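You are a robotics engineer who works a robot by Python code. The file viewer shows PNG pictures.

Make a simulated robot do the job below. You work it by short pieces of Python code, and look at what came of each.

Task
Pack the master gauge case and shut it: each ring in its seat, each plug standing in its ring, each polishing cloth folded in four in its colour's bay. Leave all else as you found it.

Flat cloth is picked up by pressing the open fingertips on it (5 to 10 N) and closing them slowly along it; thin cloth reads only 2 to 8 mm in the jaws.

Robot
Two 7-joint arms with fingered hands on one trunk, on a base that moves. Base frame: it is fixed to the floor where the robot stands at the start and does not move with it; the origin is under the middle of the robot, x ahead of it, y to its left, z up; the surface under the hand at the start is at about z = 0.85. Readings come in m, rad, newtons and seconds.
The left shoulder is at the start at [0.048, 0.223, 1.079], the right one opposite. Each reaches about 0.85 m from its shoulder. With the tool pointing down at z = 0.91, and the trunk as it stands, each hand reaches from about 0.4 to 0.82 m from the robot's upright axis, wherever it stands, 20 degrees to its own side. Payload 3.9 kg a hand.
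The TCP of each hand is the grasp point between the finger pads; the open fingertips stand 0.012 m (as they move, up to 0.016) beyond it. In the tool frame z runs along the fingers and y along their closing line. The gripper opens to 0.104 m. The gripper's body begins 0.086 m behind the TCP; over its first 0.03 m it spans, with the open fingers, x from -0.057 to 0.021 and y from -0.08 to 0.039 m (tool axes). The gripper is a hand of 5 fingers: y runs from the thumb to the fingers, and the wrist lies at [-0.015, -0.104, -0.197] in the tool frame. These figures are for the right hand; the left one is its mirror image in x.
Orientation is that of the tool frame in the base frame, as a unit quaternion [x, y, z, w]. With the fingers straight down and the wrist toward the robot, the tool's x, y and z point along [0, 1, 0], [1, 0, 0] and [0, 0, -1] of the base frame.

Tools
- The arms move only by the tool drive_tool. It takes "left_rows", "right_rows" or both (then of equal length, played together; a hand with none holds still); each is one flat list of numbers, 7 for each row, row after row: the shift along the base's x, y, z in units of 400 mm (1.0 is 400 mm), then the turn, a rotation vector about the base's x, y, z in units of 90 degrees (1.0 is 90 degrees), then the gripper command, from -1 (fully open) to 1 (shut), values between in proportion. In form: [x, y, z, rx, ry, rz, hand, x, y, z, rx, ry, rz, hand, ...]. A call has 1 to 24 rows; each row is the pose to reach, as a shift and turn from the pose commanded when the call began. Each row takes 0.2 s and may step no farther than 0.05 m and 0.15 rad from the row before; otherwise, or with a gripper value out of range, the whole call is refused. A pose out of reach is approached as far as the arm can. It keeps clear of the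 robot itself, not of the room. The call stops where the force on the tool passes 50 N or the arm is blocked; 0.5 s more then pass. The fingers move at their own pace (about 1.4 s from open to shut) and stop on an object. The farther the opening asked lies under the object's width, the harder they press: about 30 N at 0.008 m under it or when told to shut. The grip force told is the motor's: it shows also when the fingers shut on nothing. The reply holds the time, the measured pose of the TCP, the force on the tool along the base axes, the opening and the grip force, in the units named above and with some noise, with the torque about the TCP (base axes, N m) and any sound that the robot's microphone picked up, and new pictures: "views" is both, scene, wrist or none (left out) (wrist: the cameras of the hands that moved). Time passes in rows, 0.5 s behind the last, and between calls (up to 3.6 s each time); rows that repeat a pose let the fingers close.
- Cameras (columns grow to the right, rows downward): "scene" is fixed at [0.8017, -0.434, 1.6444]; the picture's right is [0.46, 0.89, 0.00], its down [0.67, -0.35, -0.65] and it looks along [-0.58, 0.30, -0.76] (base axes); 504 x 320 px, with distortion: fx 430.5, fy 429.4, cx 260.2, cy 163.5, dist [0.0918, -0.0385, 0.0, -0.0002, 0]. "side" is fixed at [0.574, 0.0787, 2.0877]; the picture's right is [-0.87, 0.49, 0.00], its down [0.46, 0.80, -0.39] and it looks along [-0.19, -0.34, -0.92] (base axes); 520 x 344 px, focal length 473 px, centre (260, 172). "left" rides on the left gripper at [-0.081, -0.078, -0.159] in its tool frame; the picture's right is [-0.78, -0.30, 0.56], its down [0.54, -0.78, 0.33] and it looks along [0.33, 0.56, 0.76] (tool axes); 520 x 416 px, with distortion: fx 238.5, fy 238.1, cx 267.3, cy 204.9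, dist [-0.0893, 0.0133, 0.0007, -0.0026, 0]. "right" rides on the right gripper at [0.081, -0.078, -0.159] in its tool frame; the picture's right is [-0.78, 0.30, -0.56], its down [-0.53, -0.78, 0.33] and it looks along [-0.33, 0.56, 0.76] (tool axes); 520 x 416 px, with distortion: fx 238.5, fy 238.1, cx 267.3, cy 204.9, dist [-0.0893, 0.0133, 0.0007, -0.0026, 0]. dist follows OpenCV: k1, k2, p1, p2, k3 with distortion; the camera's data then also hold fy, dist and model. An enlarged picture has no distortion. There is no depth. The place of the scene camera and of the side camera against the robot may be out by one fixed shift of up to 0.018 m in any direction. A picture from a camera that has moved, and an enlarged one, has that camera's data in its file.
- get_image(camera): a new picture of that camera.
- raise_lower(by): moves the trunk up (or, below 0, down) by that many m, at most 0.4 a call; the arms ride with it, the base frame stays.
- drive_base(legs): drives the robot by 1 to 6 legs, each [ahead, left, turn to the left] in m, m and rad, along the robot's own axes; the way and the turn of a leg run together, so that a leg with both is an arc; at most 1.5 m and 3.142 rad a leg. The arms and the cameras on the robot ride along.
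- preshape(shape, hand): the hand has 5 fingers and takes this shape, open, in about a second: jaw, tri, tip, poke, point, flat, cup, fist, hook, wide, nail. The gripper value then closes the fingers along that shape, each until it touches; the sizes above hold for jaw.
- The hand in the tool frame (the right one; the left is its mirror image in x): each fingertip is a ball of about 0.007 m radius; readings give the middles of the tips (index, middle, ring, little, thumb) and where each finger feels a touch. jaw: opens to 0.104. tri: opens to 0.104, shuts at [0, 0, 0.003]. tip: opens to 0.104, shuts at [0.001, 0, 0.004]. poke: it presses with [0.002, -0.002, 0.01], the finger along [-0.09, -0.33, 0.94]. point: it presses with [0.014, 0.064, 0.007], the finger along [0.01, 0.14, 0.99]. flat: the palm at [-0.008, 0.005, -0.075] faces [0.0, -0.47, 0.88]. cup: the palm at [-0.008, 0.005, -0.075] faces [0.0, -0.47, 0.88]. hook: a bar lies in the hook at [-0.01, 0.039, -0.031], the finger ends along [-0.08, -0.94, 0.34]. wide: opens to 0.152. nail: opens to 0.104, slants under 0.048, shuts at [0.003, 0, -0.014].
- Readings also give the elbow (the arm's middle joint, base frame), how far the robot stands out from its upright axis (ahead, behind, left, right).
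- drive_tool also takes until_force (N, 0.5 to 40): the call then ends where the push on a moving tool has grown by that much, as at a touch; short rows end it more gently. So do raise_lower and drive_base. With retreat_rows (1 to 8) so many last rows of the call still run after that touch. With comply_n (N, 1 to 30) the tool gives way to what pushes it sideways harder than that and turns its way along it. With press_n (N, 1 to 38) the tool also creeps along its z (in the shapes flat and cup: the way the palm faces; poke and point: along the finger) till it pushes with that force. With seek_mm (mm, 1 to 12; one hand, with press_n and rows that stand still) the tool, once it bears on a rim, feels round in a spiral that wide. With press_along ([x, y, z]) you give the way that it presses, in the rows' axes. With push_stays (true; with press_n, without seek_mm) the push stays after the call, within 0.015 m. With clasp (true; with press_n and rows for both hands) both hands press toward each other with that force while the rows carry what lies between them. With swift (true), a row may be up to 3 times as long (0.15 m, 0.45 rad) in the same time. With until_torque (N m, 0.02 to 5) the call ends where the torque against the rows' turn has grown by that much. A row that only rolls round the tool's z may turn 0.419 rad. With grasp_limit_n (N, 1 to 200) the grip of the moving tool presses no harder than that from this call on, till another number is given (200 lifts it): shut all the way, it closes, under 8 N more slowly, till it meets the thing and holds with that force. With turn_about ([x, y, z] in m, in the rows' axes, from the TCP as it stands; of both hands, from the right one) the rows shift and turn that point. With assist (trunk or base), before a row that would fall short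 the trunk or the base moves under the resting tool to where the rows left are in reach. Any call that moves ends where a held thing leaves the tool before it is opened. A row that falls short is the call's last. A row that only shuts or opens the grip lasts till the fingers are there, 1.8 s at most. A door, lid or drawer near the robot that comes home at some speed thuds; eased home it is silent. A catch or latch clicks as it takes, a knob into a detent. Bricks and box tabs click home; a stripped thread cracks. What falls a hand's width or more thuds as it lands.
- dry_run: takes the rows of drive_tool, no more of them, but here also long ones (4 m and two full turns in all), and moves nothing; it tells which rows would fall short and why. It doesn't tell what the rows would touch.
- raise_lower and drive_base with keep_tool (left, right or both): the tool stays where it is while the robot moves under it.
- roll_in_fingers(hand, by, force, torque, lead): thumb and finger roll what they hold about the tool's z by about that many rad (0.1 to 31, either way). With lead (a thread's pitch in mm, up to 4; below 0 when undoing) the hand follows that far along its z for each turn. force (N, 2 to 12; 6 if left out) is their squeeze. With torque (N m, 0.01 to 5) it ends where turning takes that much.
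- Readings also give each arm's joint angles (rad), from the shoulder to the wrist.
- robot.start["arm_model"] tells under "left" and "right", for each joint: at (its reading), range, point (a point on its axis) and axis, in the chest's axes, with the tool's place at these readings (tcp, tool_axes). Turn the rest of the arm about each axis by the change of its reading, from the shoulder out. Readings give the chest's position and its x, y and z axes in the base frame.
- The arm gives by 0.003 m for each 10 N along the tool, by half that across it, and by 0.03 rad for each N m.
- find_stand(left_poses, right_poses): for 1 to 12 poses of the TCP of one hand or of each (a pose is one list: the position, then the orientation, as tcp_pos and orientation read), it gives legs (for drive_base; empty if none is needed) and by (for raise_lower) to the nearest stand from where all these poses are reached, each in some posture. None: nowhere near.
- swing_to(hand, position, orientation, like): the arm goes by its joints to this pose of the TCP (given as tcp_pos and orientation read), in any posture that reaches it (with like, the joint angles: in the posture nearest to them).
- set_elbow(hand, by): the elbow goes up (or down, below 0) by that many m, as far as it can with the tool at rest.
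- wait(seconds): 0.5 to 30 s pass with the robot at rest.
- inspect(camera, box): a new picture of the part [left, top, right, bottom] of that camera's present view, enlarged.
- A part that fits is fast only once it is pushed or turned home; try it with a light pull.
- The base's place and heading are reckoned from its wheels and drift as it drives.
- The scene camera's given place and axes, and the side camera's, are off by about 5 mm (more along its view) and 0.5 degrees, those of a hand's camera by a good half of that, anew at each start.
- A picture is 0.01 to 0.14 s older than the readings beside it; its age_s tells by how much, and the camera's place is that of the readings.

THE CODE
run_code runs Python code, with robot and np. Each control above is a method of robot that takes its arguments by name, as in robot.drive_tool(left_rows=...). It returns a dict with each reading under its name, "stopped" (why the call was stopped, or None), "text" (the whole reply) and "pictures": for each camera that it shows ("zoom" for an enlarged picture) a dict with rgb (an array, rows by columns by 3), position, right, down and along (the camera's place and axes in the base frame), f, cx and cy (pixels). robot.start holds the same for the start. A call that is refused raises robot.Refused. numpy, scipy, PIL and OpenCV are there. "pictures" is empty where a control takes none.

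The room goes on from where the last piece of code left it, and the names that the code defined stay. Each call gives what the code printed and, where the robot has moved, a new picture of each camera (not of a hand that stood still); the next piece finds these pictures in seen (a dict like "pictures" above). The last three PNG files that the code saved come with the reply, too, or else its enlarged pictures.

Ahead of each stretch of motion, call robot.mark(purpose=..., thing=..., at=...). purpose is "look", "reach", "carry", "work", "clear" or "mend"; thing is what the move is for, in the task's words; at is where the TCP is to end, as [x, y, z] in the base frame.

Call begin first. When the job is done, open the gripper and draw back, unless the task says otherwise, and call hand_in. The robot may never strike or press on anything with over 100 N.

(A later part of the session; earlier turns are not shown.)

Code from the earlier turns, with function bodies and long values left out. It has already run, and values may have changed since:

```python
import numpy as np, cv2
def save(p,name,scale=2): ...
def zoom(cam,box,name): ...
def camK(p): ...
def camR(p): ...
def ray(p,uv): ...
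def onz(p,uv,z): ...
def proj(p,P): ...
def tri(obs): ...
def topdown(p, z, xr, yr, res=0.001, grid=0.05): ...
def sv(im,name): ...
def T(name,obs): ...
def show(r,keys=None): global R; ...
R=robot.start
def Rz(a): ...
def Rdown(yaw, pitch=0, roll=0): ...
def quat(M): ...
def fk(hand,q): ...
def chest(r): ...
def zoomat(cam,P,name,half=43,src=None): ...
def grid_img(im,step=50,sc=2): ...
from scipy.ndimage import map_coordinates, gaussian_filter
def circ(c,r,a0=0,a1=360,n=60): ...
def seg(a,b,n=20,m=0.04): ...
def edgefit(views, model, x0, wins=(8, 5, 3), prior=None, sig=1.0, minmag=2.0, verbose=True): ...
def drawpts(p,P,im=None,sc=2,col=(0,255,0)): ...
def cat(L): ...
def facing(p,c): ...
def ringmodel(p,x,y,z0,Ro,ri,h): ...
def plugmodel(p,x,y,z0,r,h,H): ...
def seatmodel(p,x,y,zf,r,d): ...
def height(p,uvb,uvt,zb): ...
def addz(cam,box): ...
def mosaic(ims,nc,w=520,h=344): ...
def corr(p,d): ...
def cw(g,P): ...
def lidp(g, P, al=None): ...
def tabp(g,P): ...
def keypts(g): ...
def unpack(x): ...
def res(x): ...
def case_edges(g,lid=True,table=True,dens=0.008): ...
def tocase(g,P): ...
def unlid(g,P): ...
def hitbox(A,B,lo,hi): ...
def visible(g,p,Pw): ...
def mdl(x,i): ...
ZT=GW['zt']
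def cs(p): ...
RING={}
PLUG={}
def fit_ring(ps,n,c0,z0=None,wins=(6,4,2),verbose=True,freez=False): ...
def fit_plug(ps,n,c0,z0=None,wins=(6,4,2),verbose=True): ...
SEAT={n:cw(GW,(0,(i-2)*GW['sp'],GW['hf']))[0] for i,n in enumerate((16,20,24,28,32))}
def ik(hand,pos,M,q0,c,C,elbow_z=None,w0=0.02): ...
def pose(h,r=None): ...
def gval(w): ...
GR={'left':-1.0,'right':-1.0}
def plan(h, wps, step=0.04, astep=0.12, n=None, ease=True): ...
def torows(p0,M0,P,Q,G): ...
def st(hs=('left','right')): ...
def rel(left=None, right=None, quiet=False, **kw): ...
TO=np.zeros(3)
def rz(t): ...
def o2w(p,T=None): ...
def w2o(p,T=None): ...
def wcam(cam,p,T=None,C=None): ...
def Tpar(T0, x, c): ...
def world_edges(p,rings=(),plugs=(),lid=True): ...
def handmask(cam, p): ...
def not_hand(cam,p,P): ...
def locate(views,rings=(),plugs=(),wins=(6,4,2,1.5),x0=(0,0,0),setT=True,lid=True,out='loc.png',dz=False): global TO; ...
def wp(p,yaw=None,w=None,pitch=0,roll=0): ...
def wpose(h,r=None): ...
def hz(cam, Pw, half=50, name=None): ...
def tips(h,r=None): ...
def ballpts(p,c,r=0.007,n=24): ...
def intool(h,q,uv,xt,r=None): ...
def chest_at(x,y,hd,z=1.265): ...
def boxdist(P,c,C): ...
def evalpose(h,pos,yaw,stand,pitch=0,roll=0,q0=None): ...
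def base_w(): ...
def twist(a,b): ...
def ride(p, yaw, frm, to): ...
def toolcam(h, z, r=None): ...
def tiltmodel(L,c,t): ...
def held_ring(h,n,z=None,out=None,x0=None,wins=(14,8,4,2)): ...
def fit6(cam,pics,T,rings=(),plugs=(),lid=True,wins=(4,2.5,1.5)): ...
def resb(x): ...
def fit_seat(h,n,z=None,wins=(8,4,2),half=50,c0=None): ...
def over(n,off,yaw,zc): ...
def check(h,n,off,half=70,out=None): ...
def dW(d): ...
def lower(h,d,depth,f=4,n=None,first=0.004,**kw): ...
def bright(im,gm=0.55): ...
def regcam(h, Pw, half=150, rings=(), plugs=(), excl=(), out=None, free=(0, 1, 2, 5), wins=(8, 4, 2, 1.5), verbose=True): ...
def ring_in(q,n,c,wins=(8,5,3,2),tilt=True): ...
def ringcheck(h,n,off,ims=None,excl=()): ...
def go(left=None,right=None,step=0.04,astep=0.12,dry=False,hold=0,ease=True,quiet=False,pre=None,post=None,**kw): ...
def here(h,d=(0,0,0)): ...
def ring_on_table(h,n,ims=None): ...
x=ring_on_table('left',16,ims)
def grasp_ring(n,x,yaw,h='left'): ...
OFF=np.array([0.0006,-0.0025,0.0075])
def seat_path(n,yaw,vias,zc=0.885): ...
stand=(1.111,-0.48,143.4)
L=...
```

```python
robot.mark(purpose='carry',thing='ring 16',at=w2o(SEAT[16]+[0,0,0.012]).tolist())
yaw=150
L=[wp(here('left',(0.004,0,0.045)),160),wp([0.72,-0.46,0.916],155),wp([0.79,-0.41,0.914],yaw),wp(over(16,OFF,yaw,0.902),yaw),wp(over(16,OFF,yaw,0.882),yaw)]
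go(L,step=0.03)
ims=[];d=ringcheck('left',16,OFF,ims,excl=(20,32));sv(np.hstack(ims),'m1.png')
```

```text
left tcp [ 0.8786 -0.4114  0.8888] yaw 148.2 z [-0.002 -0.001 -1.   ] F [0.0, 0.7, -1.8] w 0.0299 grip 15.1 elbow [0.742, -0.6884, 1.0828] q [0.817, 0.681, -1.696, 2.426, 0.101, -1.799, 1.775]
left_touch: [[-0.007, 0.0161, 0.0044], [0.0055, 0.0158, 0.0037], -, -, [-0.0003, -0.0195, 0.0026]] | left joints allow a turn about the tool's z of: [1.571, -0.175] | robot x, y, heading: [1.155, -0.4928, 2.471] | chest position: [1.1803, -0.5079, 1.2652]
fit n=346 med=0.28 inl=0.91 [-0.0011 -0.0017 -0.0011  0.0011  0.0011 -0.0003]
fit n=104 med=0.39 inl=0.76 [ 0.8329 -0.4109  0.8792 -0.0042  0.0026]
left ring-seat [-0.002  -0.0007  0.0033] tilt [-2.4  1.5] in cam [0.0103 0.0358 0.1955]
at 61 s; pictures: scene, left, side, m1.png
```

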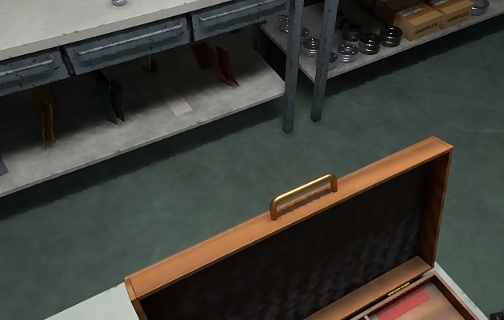

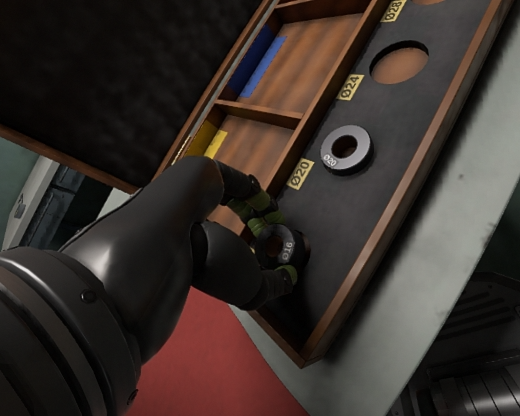

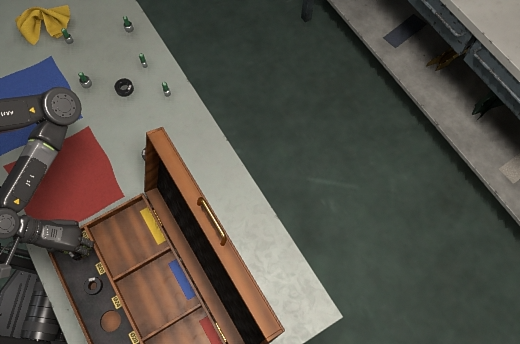

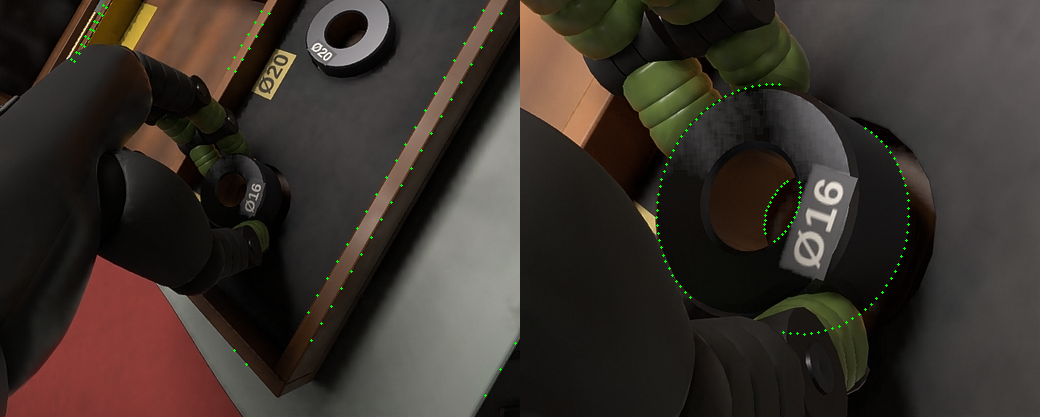

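```python
p,M=wpose('left');print('by readings',(p+M@OFF-SEAT[16]).round(4))
lower('left',[0.0012,0.0005],0.0105,n=3)
print('ring bottom',wpose('left')[0][2]-0.0165,R['left_torque'])
ims=[];d=ringcheck('left',16,OFF,ims,excl=(20,32));sv(np.hstack(ims),'m1.png')
```

```text
by readings [-0.0008  0.0011  0.0145]
left tcp [ 0.8814 -0.4119  0.8799] yaw 148.1 z [-0.002 -0.001 -1.   ] F [-0.2, -0.9, -1.4] w 0.0299 grip 15.5 elbow [0.7427, -0.6921, 1.0772] q [0.801, 0.677, -1.709, 2.405, 0.079, -1.782, 1.778]
left_touch: [[-0.0067, 0.0158, 0.0038], [0.0059, 0.0162, 0.0045], -, -, [0.0002, -0.0183, 0.003]] | left joints allow a turn about the tool's z of: [1.571, -0.873] | robot x, y, heading: [1.155, -0.4928, 2.471] | chest position: [1.1805, -0.5078, 1.2652]
ring bottom 0.8634000000000001 [0.03, 0.04, -0.02]
fit n=346 med=0.28 inl=0.92 [-0.0015 -0.0019 -0.0013  0.001   0.0003 -0.0007]
fit n=96 med=0.49 inl=0.81 [ 0.835  -0.4112  0.8703 -0.      0.0033]
left ring-seat [-0.     -0.001  -0.0056] tilt [-0.   1.9] in cam [0.0102 0.0362 0.1954]
at 63 s; pictures: scene, left, side, m1.png
```

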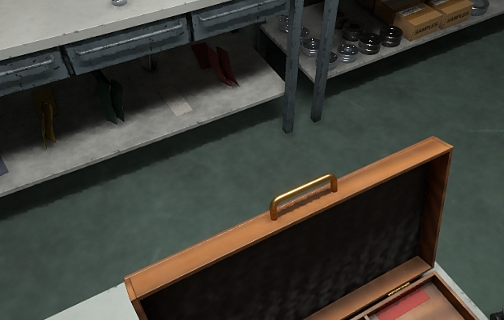

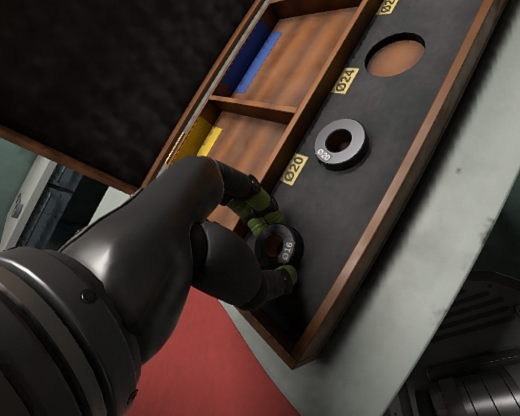

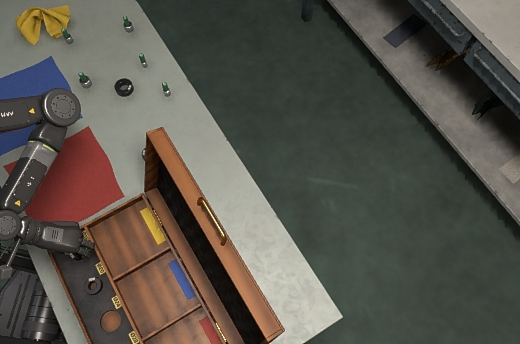

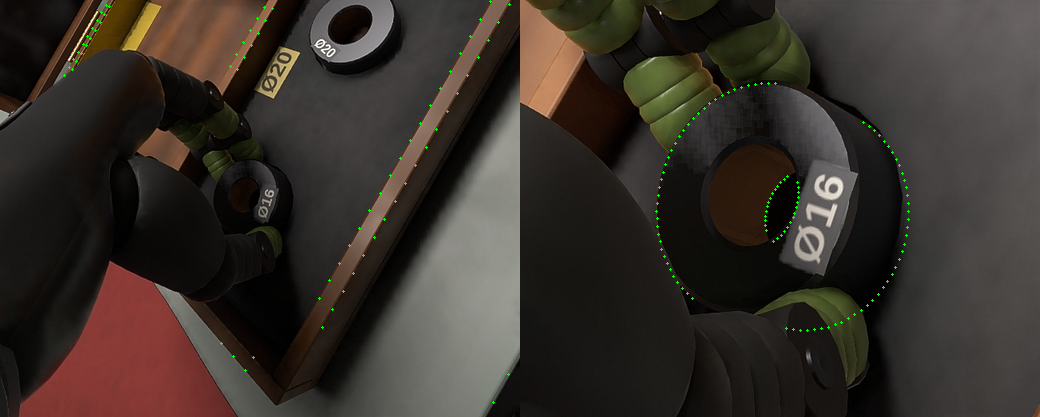

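```python
robot.mark(purpose='reach',thing='ring 24',at=w2o(np.r_[RING[24],0.867]).tolist())
L=[wp(here('left',(0,0,0.028)),150,0.040),wp([0.78,-0.44,0.92],152,0.05),wp([0.64,-0.565,0.925],162,0.07),wp(np.r_[RING[24],0.905],165,0.072)]
go(L,pre={'left':gval(0.040)},dry=True)
go(L,pre={'left':gval(0.040)},step=0.035)
ims=[];x=ring_on_table('left',24,ims);ims.append(hz('side',SEAT[16],43)['rgb']);sv(mosaic(ims,2,h=417),'m1.png')
```

```text
12 rows; every row is in reach
left tcp [ 0.5898 -0.5752  0.9048] yaw 163.5 z [ 0.001  0.006 -1.   ] F [-0.3, -0.1, -0.7] w 0.0731 grip 0.1 elbow [0.7703, -0.8799, 1.2319] q [0.913, 1.445, -1.44, 2.04, 0.532, -0.916, 1.421]
left joints allow a turn about the tool's z of: [0.524, -2.094] | robot x, y, heading: [1.155, -0.4928, 2.471] | chest position: [1.1787, -0.5107, 1.2655]
fit n=108 med=0.46 inl=0.86 [ 0.5519 -0.5764  0.8513]
ring 24 seen minus known [0.0009 0.0033 0.0015]
at 67 s; pictures: scene, left, side, m1.png
```

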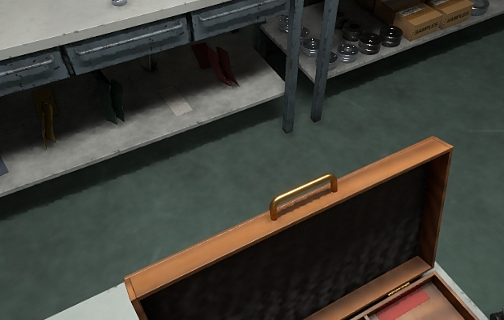

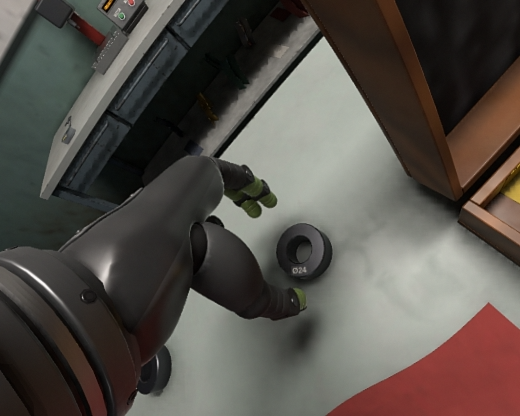

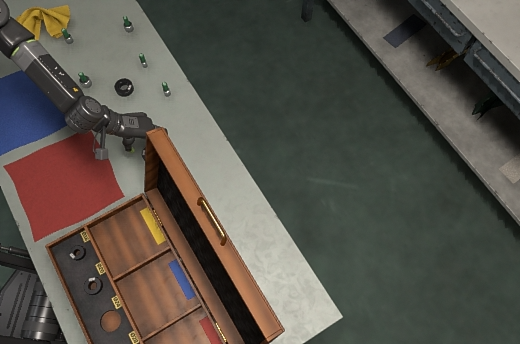

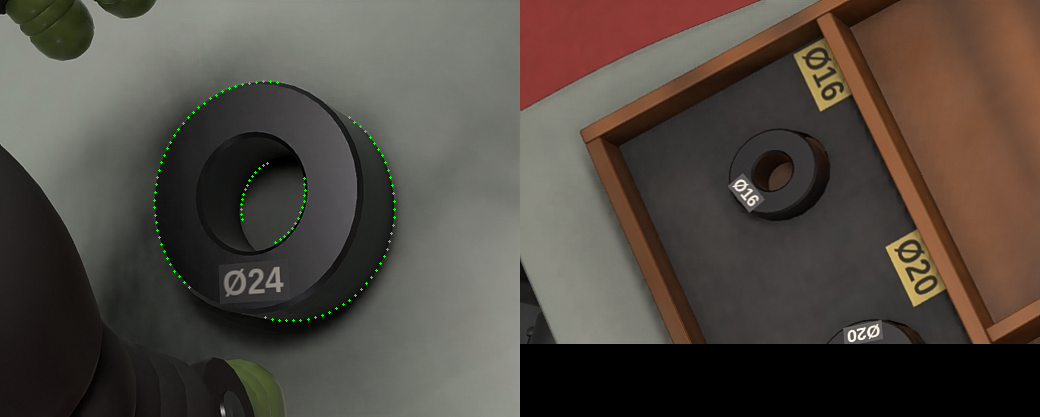

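```python
grasp_ring(24,x[:2]+[-0.0006,-0.0008],165)
def three(h): return R['text'].count('') and sum(1 for t in R[h+'_touch'] if isinstance(t,(list,tuple)) and len(t)==3)>=3
print(R['left_touch'])
if three('left') and 0.036<R['left_gripper_width']<0.048:
    robot.mark(purpose='carry',thing='ring 24',at=w2o(SEAT[24]+[0,0,0.012]).tolist())
    yaw=112
    L=[wp(here('left',(0.004,0,0.045)),165),wp([0.68,-0.53,0.925],155),wp([0.78,-0.34,0.925],128),wp(over(24,OFF,yaw,0.908),yaw),wp(over(24,OFF,yaw,0.882),yaw)]
    go(L,dry=True);go(L,step=0.04)
    ims=[];d=ringcheck('left',24,OFF,ims,excl=(16,20,32));sv(np.hstack(ims),'m1.png')
    p,M=wpose('left');print('by readings',(p+M@OFF-SEAT[24]).round(4))
```

```text
left tcp [ 0.5921 -0.5704  0.8658] yaw 163.2 z [-0.008 -0.003 -1.   ] F [-0.2, 0.6, -1.3] w 0.0403 grip 14.9 elbow [0.7601, -0.8661, 1.2163] q [0.932, 1.375, -1.555, 1.974, 0.421, -0.883, 1.513]
left_mean force: [-0.17, -0.07, -0.04] | left_touch: [[-0.0084, 0.0235, 0.0042], [0.0067, 0.0228, 0.0041], -, -, [-0.0016, -0.0246, 0.0036]] | right_mean force: [0.01, -0.16, 0.01] | left joints allow a turn about the tool's z of: [0.524, -2.094] | robot x, y, heading: [1.155, -0.4928, 2.471] | chest position: [1.1792, -0.5094, 1.2651]
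[[-0.0082, 0.0275, 0.0049], [0.0081, 0.027, 0.0037], [0.0255, -0.0063, -0.0646], [0.036, -0.0067, -0.0701], [-0.0003, -0.0297, 0.0029]]
[[-0.0084, 0.0235, 0.0042], [0.0067, 0.0228, 0.0041], None, None, [-0.0016, -0.0246, 0.0036]]
17 rows; every row is in reach
left tcp [ 0.8801 -0.2137  0.8901] yaw 109.9 z [ 0.009 -0.003 -1.   ] F [0.4, 0.3, -2.8] w 0.0391 grip 14.8 elbow [0.7312, -0.5691, 1.1162] q [1.065, 0.374, -1.602, 1.902, 0.487, -1.192, 1.121]
left_touch: [[-0.008, 0.0232, 0.0048], [0.0068, 0.0218, 0.0036], -, -, [-0.0003, -0.0248, 0.0029]] | left joints allow a turn about the tool's z of: [3.665, -2.094] | robot x, y, heading: [1.155, -0.4928, 2.471] | chest position: [1.1798, -0.5071, 1.2661]
fit n=452 med=0.27 inl=0.95 [ 0.0001 -0.001   0.0005 -0.0003  0.001  -0.0001]
fit n=91 med=0.27 inl=0.92 [ 8.304e-01 -2.131e-01  8.832e-01  8.000e-04 -7.000e-04]
left ring-seat [ 0.0006 -0.0023  0.0074] tilt [ 0.5 -0.4] in cam [0.0107 0.035  0.1943]
by readings [-0.0019 -0.0014  0.0158]
at 75 s; pictures: scene, left, side, m1.png
```

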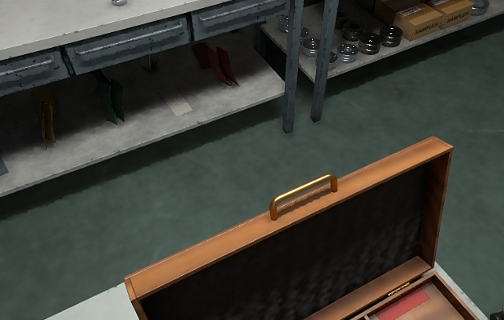

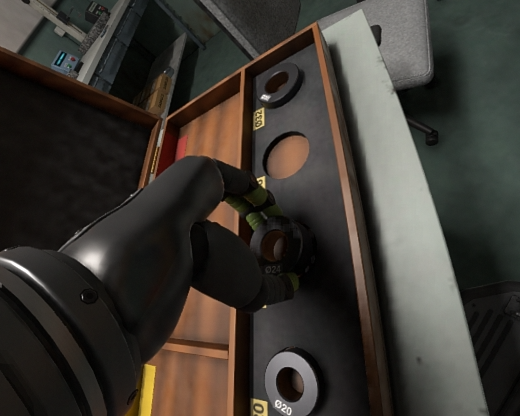

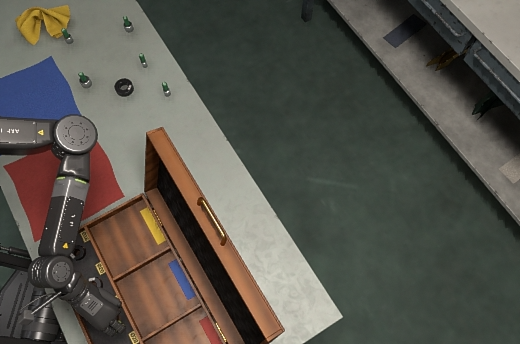

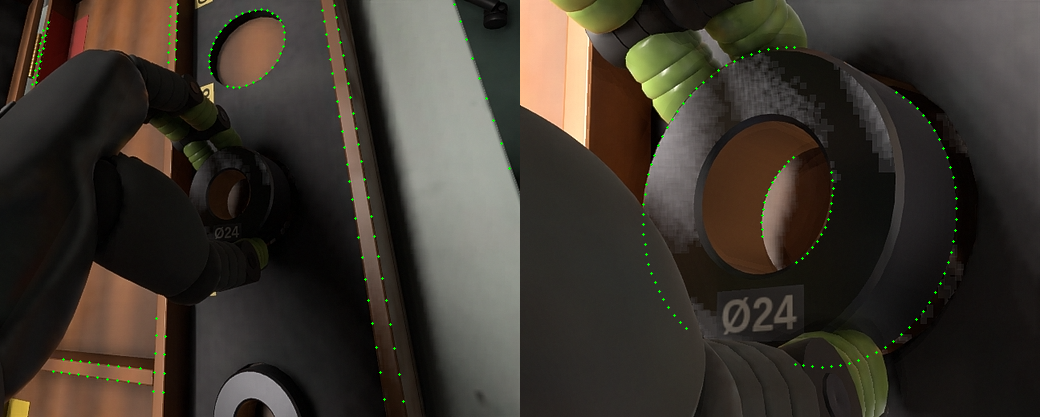

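```python
lower('left',[-0.0003,0.002],0.0115,n=3)
print('ring bottom',wpose('left')[0][2]-0.0165,R['left_torque'])
ims=[];d=ringcheck('left',24,OFF,ims,excl=(16,20,32));sv(np.hstack(ims),'m1.png')
```

```text
STOPPED: stopped in row 4 (left hand): the force on the tool changed by as much as was asked; the commanded pose now lies on the row's line, as far along as the tool got
left tcp [ 0.8818 -0.2109  0.8805] yaw 109.8 z [ 0.011 -0.004 -1.   ] F [0.7, 0.2, -0.7] w 0.0401 grip 15.0 elbow [0.7332, -0.5652, 1.1115] q [1.059, 0.365, -1.621, 1.874, 0.476, -1.166, 1.127]
left_touch: [[-0.0086, 0.0228, 0.0041], [0.0057, 0.0225, 0.0043], -, -, [0.0003, -0.0256, 0.0026]] | left joints allow a turn about the tool's z of: [3.665, -2.094] | robot x, y, heading: [1.155, -0.4928, 2.471] | chest position: [1.179, -0.5068, 1.2653] | stopped in row 4 (left hand): the force on the tool changed by as much as was asked; the commanded pose now lies on the row's line, as far along as the tool got
ring bottom 0.864 [-0.04, -0.02, 0.01]
fit n=440 med=0.27 inl=0.95 [ 0.0004 -0.0006  0.0015  0.      0.0007  0.0002]
fit n=81 med=0.30 inl=0.83 [ 0.8312 -0.2108  0.875   0.002  -0.0099]
left ring-seat [ 0.0015  0.     -0.0008] tilt [ 1.1 -5.7] in cam [0.0108 0.0345 0.1929]
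at 77 s; pictures: scene, left, side, m1.png
```

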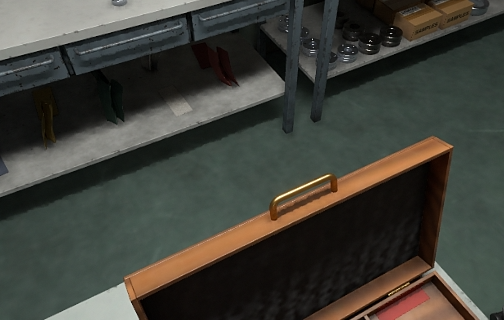

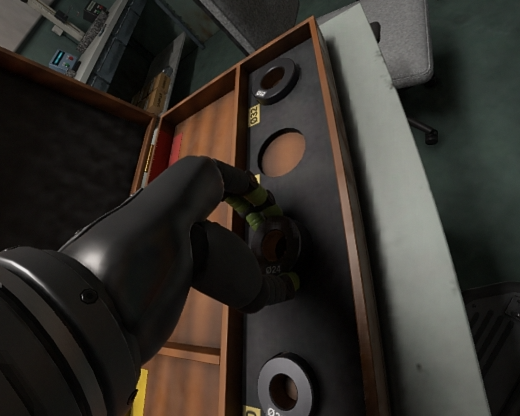

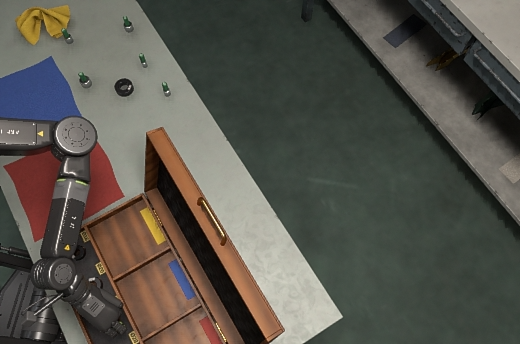

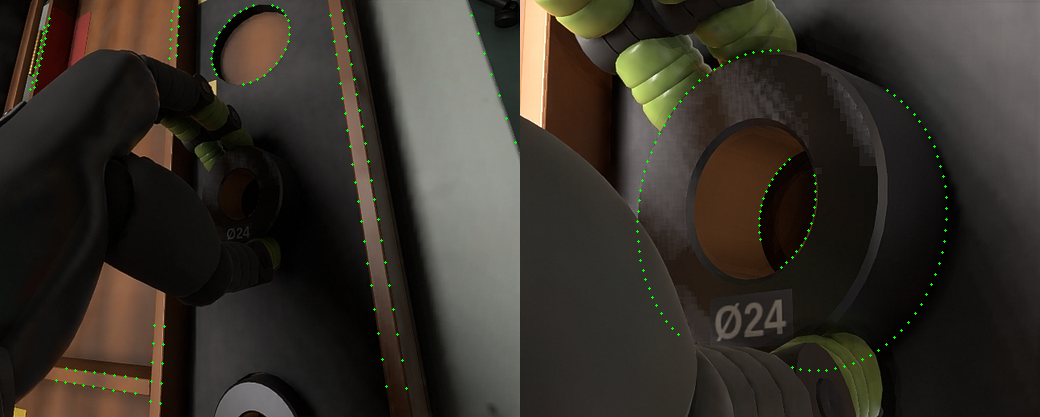

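```python
o=dW([-0.0022,0,0])
rel(left=[(o[0],o[1],0.0),(o[0],o[1],0.0),(o[0],o[1],-0.0025)],until_force=5)
print('ring bottom',wpose('left')[0][2]-0.0165,R['left_torque'])
ims=[];d=ringcheck('left',24,OFF,ims,excl=(16,20,32));sv(np.hstack(ims),'m1.png')
```

```text
left tcp [ 0.8797 -0.2115  0.8798] yaw 109.9 z [ 0.009 -0.005 -1.   ] F [0.3, -1.4, 1.4] w 0.0398 grip 14.6 elbow [0.7335, -0.5675, 1.1099] q [1.056, 0.367, -1.623, 1.866, 0.471, -1.159, 1.126]
left_touch: [[-0.009, 0.0237, 0.0043], [0.0072, 0.022, 0.0037], -, -, [-0.0006, -0.0248, 0.0028]] | left joints allow a turn about the tool's z of: [3.491, -2.094] | robot x, y, heading: [1.155, -0.4928, 2.471] | chest position: [1.179, -0.5068, 1.2653]
ring bottom 0.8633000000000001 [0.05, -0.03, 0.01]
fit n=437 med=0.26 inl=0.96 [-0.0003 -0.0011 -0.0006 -0.0002  0.0007  0.    ]
fit n=91 med=0.42 inl=0.77 [ 8.295e-01 -2.105e-01  8.727e-01  3.000e-04 -3.300e-03]
left ring-seat [-0.0003  0.0004 -0.0031] tilt [ 0.2 -1.9] in cam [0.0109 0.0347 0.193 ]
at 78 s; pictures: scene, side, m1.png
```

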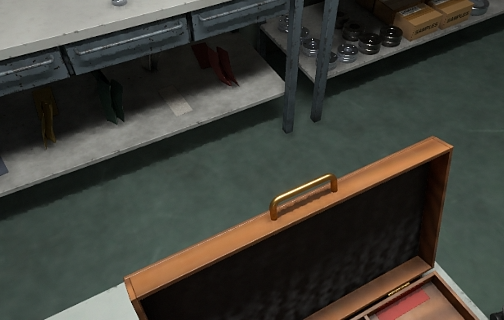

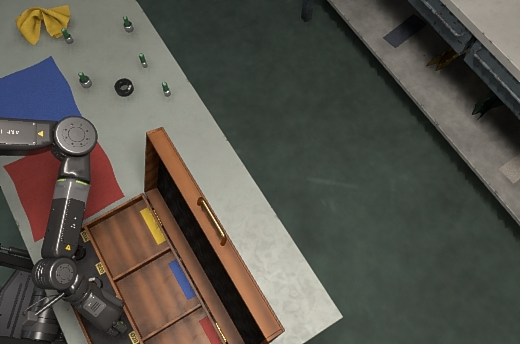

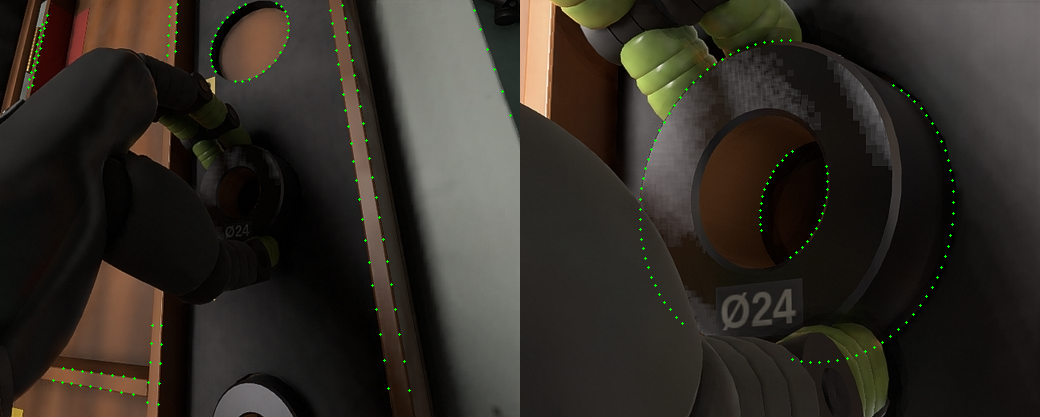

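```python
robot.mark(purpose='reach',thing='ring 28',at=w2o(np.r_[RING[28],0.867]).tolist())
L=[wp(here('left',(0,0,0.033)),112,0.052),wp([0.78,-0.34,0.93],128,0.06),wp([0.68,-0.58,0.94],158,0.07),wp([0.55,-0.79,0.935],182,0.076),wp(np.r_[RING[28],0.905],185,0.076)]
go(L,pre={'left':gval(0.051)},dry=True)
go(L,pre={'left':gval(0.051)},step=0.044)
ims=[];x=ring_on_table('left',28,ims);ims.append(hz('side',SEAT[24],43)['rgb']);sv(mosaic(ims,2,h=417),'m1.png')
```

```text
23 rows; left hand would fall short: row 12, 13 (row 12: joint 4 at its end (1 is at the shoulder); short by 0.03 m and 0.052 rad; another posture of the arm reaches the last pose; with assist the robot looks for a place from which the rows are in reach)
left tcp [ 0.7638 -0.4893  0.937 ] yaw 144.5 z [-0.002 -0.001 -1.   ] F [-0.8, 0.0, 0.7] w 0.0651 grip 0.1 elbow [0.7462, -0.8469, 1.1992] q [0.953, 1.274, -1.546, 2.508, 0.346, -1.283, 1.491]
left hand out of reach, approached as far as the arm can: row 11 (row 11: joint 4 at its end (1 is at the shoulder); short by 0.034 m and 0.07 rad) | left joints allow a turn about the tool's z of: [4.538, -1.396] | robot x, y, heading: [1.155, -0.4928, 2.471] | chest position: [1.178, -0.5097, 1.2654]
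fit n=36 med=0.77 inl=0.64 [ 0.5195 -0.8297  0.8432]
ring 28 seen minus known [-0.0069 -0.004  -0.0065]
at 82 s; pictures: scene, left, side, m1.png
```

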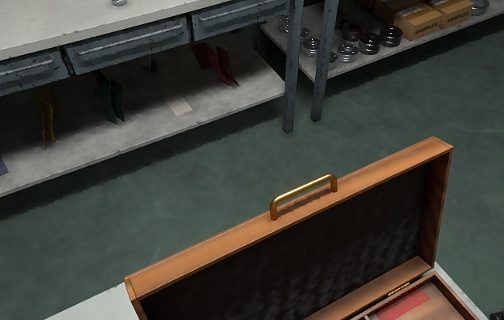

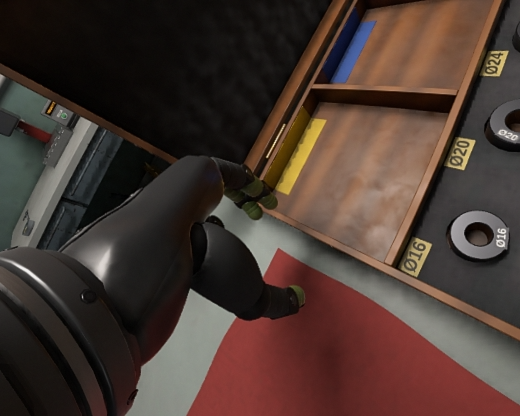

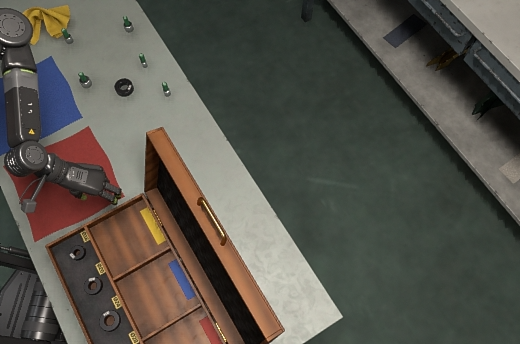

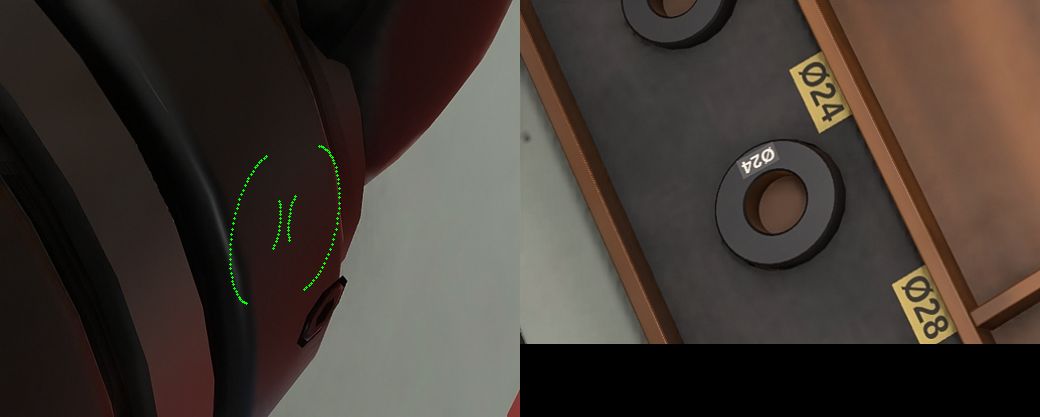

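```python
print(robot.dry_run(left_rows=[0,0,0,0,0,0,GR['left']])['text']);p,M=pose('left');print((p+np.array(R['left_fingertips'])@M.T).round(3))
def reach_ok(left=None,right=None,step=0.04,astep=0.12,ease=True,show_=False):
    W={h:w for h,w in (('left',left),('right',right)) if w is not None}
    N=max(len(plan(h,w,step,astep,ease=ease)[0]) for h,w in W.items());PL_={h:plan(h,w,step,astep,n=N,ease=ease) for h,w in W.items()}
    k=np.unique(np.linspace(0,N-1,min(N,24)).round().astype(int))
    t=robot.dry_run(**{h+'_rows':torows(*pose(h),PL_[h][0][k],PL_[h][1][k],PL_[h][2][k]) for h in W})['text'].split('\nleft fingertips')[0].split('\nright fingertips')[0]
    ok=t.startswith('every row is in reach')
    if show_ or not ok: print(N,'rows:',t)
    return ok
class NoReach(Exception):pass
def move(left=None,right=None,step=0.04,astep=0.12,**kw):
    if not reach_ok(left,right,step,astep): raise NoReach()
    return go(left,right,step=step,astep=astep,**kw)
GR['left']=gval(0.065)
L=[wp([0.65,-0.54,0.935],155,0.07),wp([0.56,-0.76,0.932],180,0.076),wp(np.r_[RING[28],0.905],185,0.076)]
print(reach_ok(L,show_=True))
```

```text
every row is in reach
left fingertips at the last pose, as now bent (base frame): [[0.736, -0.456, 0.931], [0.727, -0.47, 0.933], [0.756, -0.511, 0.991], [0.75, -0.521, 0.998], [0.798, -0.511, 0.932]]
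[[ 0.736 -0.459  0.933]
 [ 0.726 -0.472  0.934]
 [ 0.755 -0.514  0.992]
 [ 0.75  -0.524  0.998]
 [ 0.797 -0.513  0.935]]
12 rows: every row is in reach
True
at 82 s; pictures: scene, side
```

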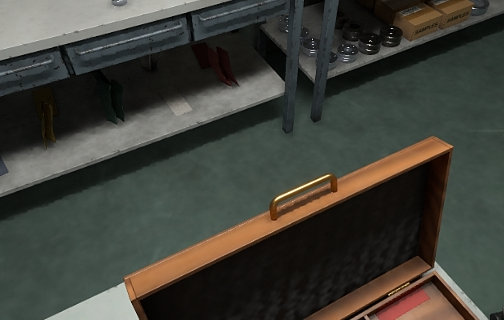

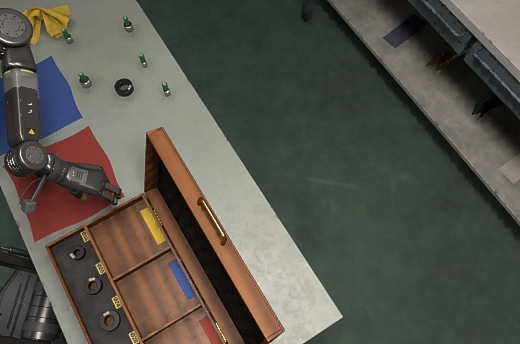

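```python
L=[wp([0.675,-0.535,0.932],152,0.07),wp([0.60,-0.64,0.932],167,0.074),wp([0.545,-0.78,0.93],182,0.076),wp(np.r_[RING[28],0.905],185,0.076)]
move(L)
ims=[];x=ring_on_table('left',28,ims);sv(mosaic(ims,1,h=417),'m1.png')
```

```text
left tcp [ 0.5606 -0.8167  0.9028] yaw -176.6 z [-0.003 -0.    -1.   ] F [0.0, 0.5, -0.5] w 0.073 grip 0.1 elbow [0.8513, -0.9489, 1.3072] q [0.892, 1.84, -1.648, 1.834, 0.586, -0.503, 1.517]
left joints allow a turn about the tool's z of: [0.349, -2.443] | robot x, y, heading: [1.155, -0.4928, 2.471] | chest position: [1.179, -0.51, 1.2662]
fit n=108 med=0.26 inl=0.93 [ 0.527  -0.8237  0.8509]
ring 28 seen minus known [0.0006 0.002  0.0011]
at 85 s; pictures: scene, left, side, m1.png
```

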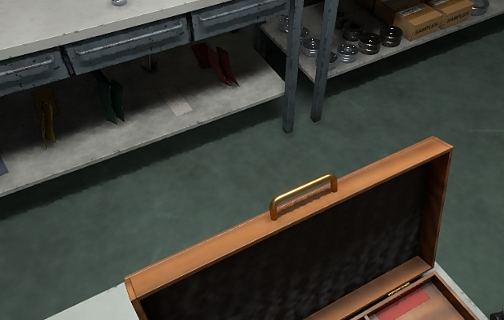

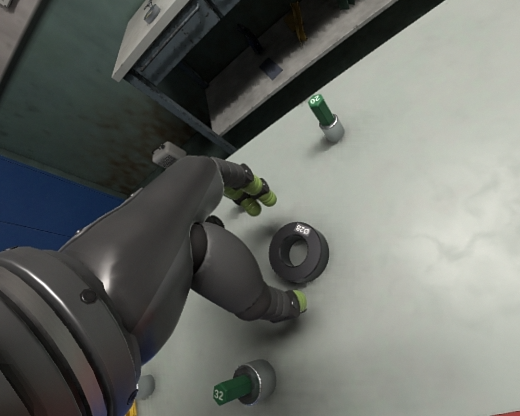

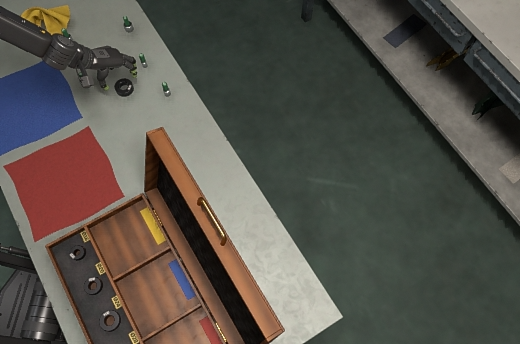

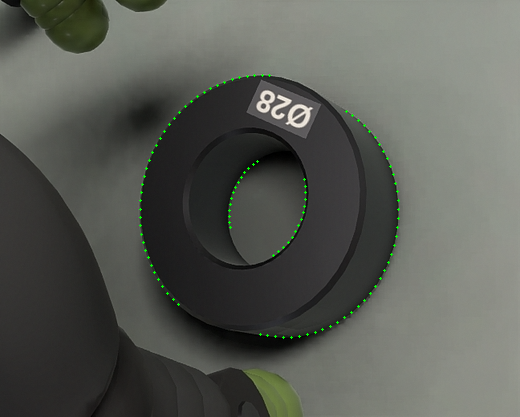

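```python
grasp_ring(28,x[:2]+[-0.0005,-0.0005],185)
if three('left') and 0.041<R['left_gripper_width']<0.053:
    robot.mark(purpose='carry',thing='ring 28',at=w2o(SEAT[28]+[0,0,0.012]).tolist())
    yaw=100
    L=[wp(here('left',(0.003,0.003,0.04)),184),wp([0.56,-0.74,0.925],170),wp([0.625,-0.61,0.925],150),wp([0.685,-0.50,0.925],130),wp([0.75,-0.32,0.925],112),wp(over(28,OFF,yaw,0.908)-[0.001,0,0],yaw),wp(over(28,OFF,yaw,0.880)-[0.001,0,0],yaw)]
    move(L,step=0.044)
    ims=[];d=ringcheck('left',28,OFF,ims,excl=(16,20,24,32));sv(np.hstack(ims),'m1.png')
    p,M=wpose('left');print('by readings',(p+M@OFF-SEAT[28]).round(4))
```

```text
left tcp [ 0.5577 -0.8179  0.8666] yaw -176.6 z [-0.003  0.003 -1.   ] F [0.8, 0.6, 0.3] w 0.0474 grip 14.8 elbow [0.8319, -0.9361, 1.289] q [0.913, 1.756, -1.749, 1.754, 0.44, -0.468, 1.67]
left_mean force: [0.21, -0.1, 0.07] | left_touch: [[-0.0082, 0.0254, 0.0037], [0.0066, 0.0256, 0.0041], -, -, [-0.0002, -0.0271, 0.0029]] | right_mean force: [-0.11, -0.18, -0.01] | left joints allow a turn about the tool's z of: [6.283, -2.618] | robot x, y, heading: [1.155, -0.4928, 2.471] | chest position: [1.1792, -0.51, 1.2662]
[[-0.0096, 0.0299, 0.0036], [0.0088, 0.03, 0.0041], [0.0252, -0.0071, -0.058], [0.0363, -0.0081, -0.0638], [-0.0001, -0.0322, 0.0032]]
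left tcp [ 0.8807 -0.1112  0.8899] yaw 97.8 z [ 0.    -0.006 -1.   ] F [-0.7, -0.3, -2.6] w 0.0453 grip 15.2 elbow [0.7663, -0.4985, 1.1168] q [1.094, 0.138, -1.529, 1.48, 0.696, -0.984, 0.717]
left_touch: [[-0.0073, 0.0248, 0.0043], [0.0083, 0.0251, 0.0036], -, -, [-0.0008, -0.027, 0.0033]] | left joints allow a turn about the tool's z of: [1.571, -1.396] | robot x, y, heading: [1.155, -0.4928, 2.471] | chest position: [1.1799, -0.5059, 1.2668]
fit n=234 med=0.26 inl=0.97 [ 0.     -0.0018  0.0006 -0.0003  0.0015  0.    ]
fit n=90 med=0.29 inl=0.89 [ 8.252e-01 -1.115e-01  8.804e-01 -5.000e-04  1.300e-03]
left ring-seat [-0.002  -0.0003  0.0046] tilt [-0.3  0.7] in cam [0.0109 0.0356 0.1958]
by readings [-0.0026  0.0014  0.0156]
at 93 s; pictures: scene, left, side, m1.png
```

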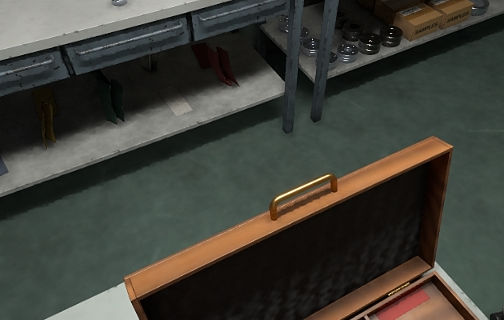

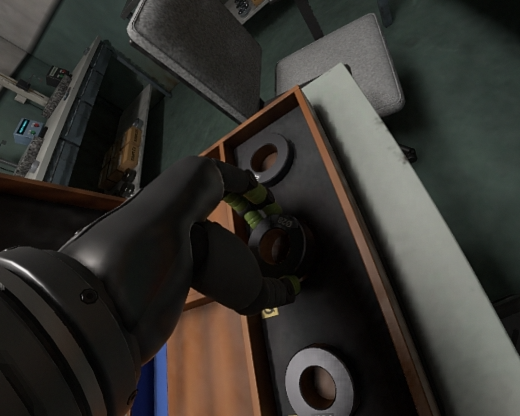

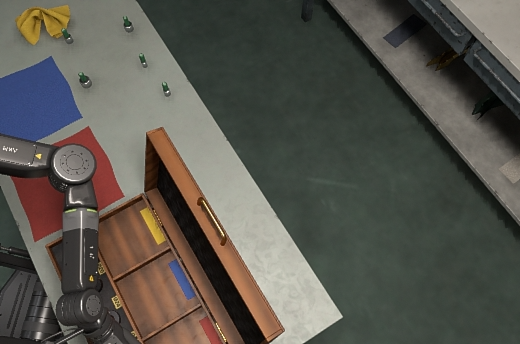

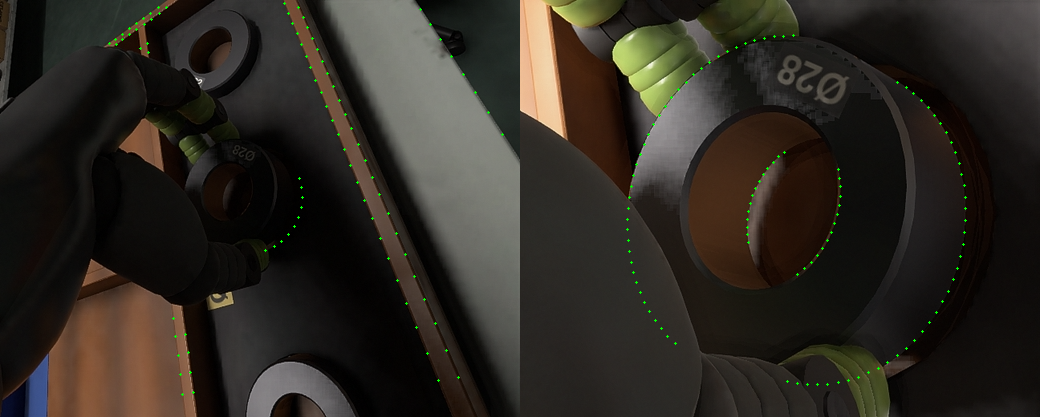

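```python
import re,json
def cmd_minus_meas(h):
    p,M=pose(h);F=np.array(R[h+'_fingertips']);ds=[]
    for k in range(4):
        e=np.array([1,1,1.])*k*0.00025
        t=robot.dry_run(**{h+'_rows':list(e/0.4)+[0,0,0,GR[h]]})['text']
        A=np.array(json.loads(re.search(h+r' fingertips[^\[]*(\[\[.*?\]\])',t).group(1)))
        ds.append((A-e-(p+F@M.T))[[0,1,4]].mean(0))
    return rz(TO[2])@np.mean(ds,0)
print(cmd_minus_meas('left').round(4),cmd_minus_meas('right').round(4))
```

```text
[ 0.0008 -0.0019 -0.0015] [-0.     -0.0009  0.0003]
at 93 s; pictures: scene, side
```

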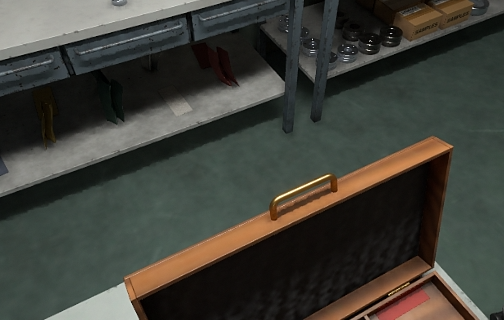

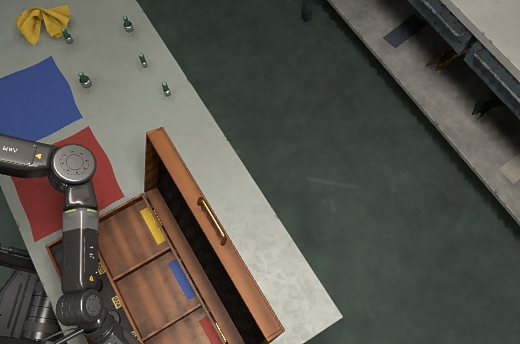

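```python
lower('left',[0.0009,0.0008],0.0088,n=3)
print('ring bottom',wpose('left')[0][2]-0.0175,R['left_torque'])
ims=[];d=ringcheck('left',28,OFF,ims,excl=(16,20,24,32));sv(np.hstack(ims),'m1.png')
```

```text
left tcp [ 0.884  -0.1109  0.8808] yaw 97.8 z [-0.004 -0.002 -1.   ] F [-1.6, 1.6, -2.5] w 0.0452 grip 14.7 elbow [0.7669, -0.4962, 1.1114] q [1.091, 0.129, -1.552, 1.466, 0.681, -0.967, 0.737]
left_touch: [[-0.0079, 0.0259, 0.0034], [0.007, 0.025, 0.0041], -, -, [-0.0001, -0.0268, 0.0036]] | left joints allow a turn about the tool's z of: [1.571, -1.396] | robot x, y, heading: [1.155, -0.4928, 2.471] | chest position: [1.1792, -0.5057, 1.2655]
ring bottom 0.8633000000000001 [0.05, 0.01, 0.0]
fit n=232 med=0.25 inl=0.97 [-0.0006 -0.0021 -0.0001  0.      0.0024  0.0002]
fit n=79 med=0.29 inl=0.84 [ 8.279e-01 -1.116e-01  8.713e-01  1.300e-03  5.000e-04]
left ring-seat [ 0.0007 -0.0004 -0.0045] tilt [0.8 0.3] in cam [0.0107 0.036  0.1955]
at 95 s; pictures: scene, left, side, m1.png
```

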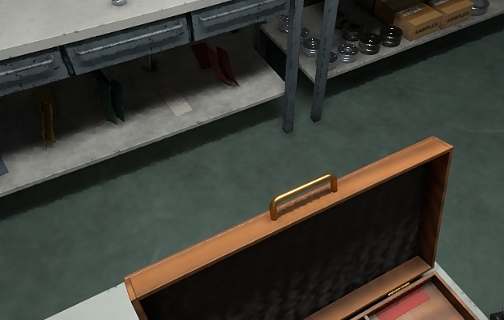

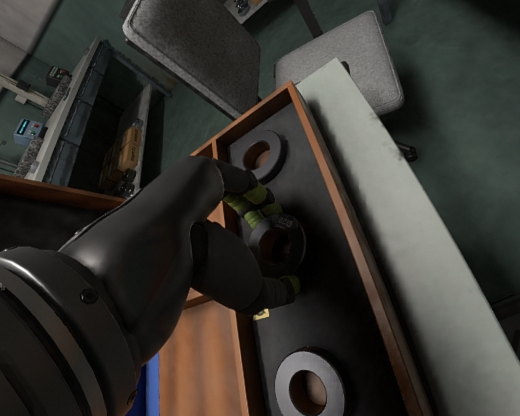

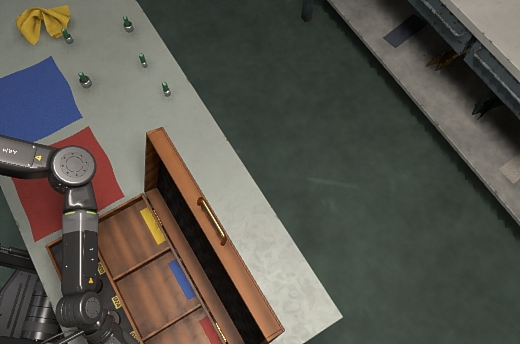

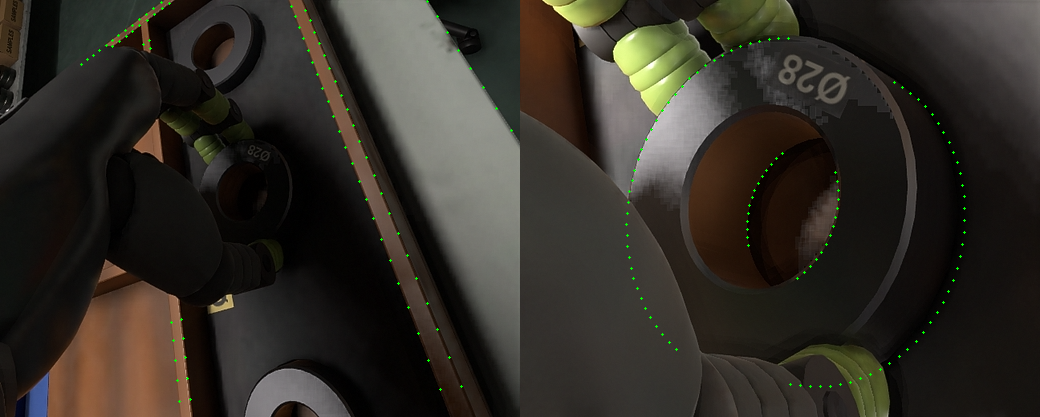

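```python
def hexpts(c,r,a,n=5):
    V=[np.array([c[0]+r*np.cos(a+k*np.pi/3),c[1]+r*np.sin(a+k*np.pi/3),c[2]]) for k in range(7)]
    return cat([seg(V[k],V[k+1],n,0.15) for k in range(6)])
HEX={};ims=[]
for n in (32,28,24,20,16):
    z=hz('side',np.r_[PLUG[n],0.89],24);q=wcam('side',z);G=gaussian_filter(np.asarray(z['rgb']).astype(float),(1,1,0));gm=np.sqrt(sum(np.gradient(G,axis=a)**2 for a in(0,1)).sum(2))
    best=max(((map_coordinates(gm,proj(q,hexpts((PLUG[n][0]+dx,PLUG[n][1]+dy,ZT+0.056),0.0078,np.radians(a))[0])[:,::-1].T,order=1).clip(0,25).mean(),a,dx,dy) for a in range(0,60,4) for dx in np.arange(-.001,.0011,.0005) for dy in np.arange(-.001,.0011,.0005)))
    m=lambda x,i:hexpts((x[0],x[1],ZT+0.056),x[2],x[3]*100)
    x=edgefit([q],m,[PLUG[n][0]+best[2],PLUG[n][1]+best[3],0.0078,np.radians(best[1])/100],wins=(3,2),verbose=False)
    HEX[n]=(np.degrees(x[3]*100)+30)%60;print(n,'flat normal at',round(HEX[n],1),'r',x[2].round(4),(x[:2]-PLUG[n]).round(4))
    ims.append(drawpts(q,m(x,0)[0],sc=1,col=(255,0,0)))
sv(mosaic(ims,3),'m1.png')
```

```text
32 flat normal at 13.2 r 0.0077 [-0.0001  0.0008]
28 flat normal at 52.2 r 0.0078 [0.0002 0.0012]
24 flat normal at 16.5 r 0.0077 [-0.      0.0007]
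20 flat normal at 26.2 r 0.0077 [0.0003 0.0007]
16 flat normal at 29.8 r 0.0077 [0.0003 0.0011]
at 95 s; pictures: m1.png
```

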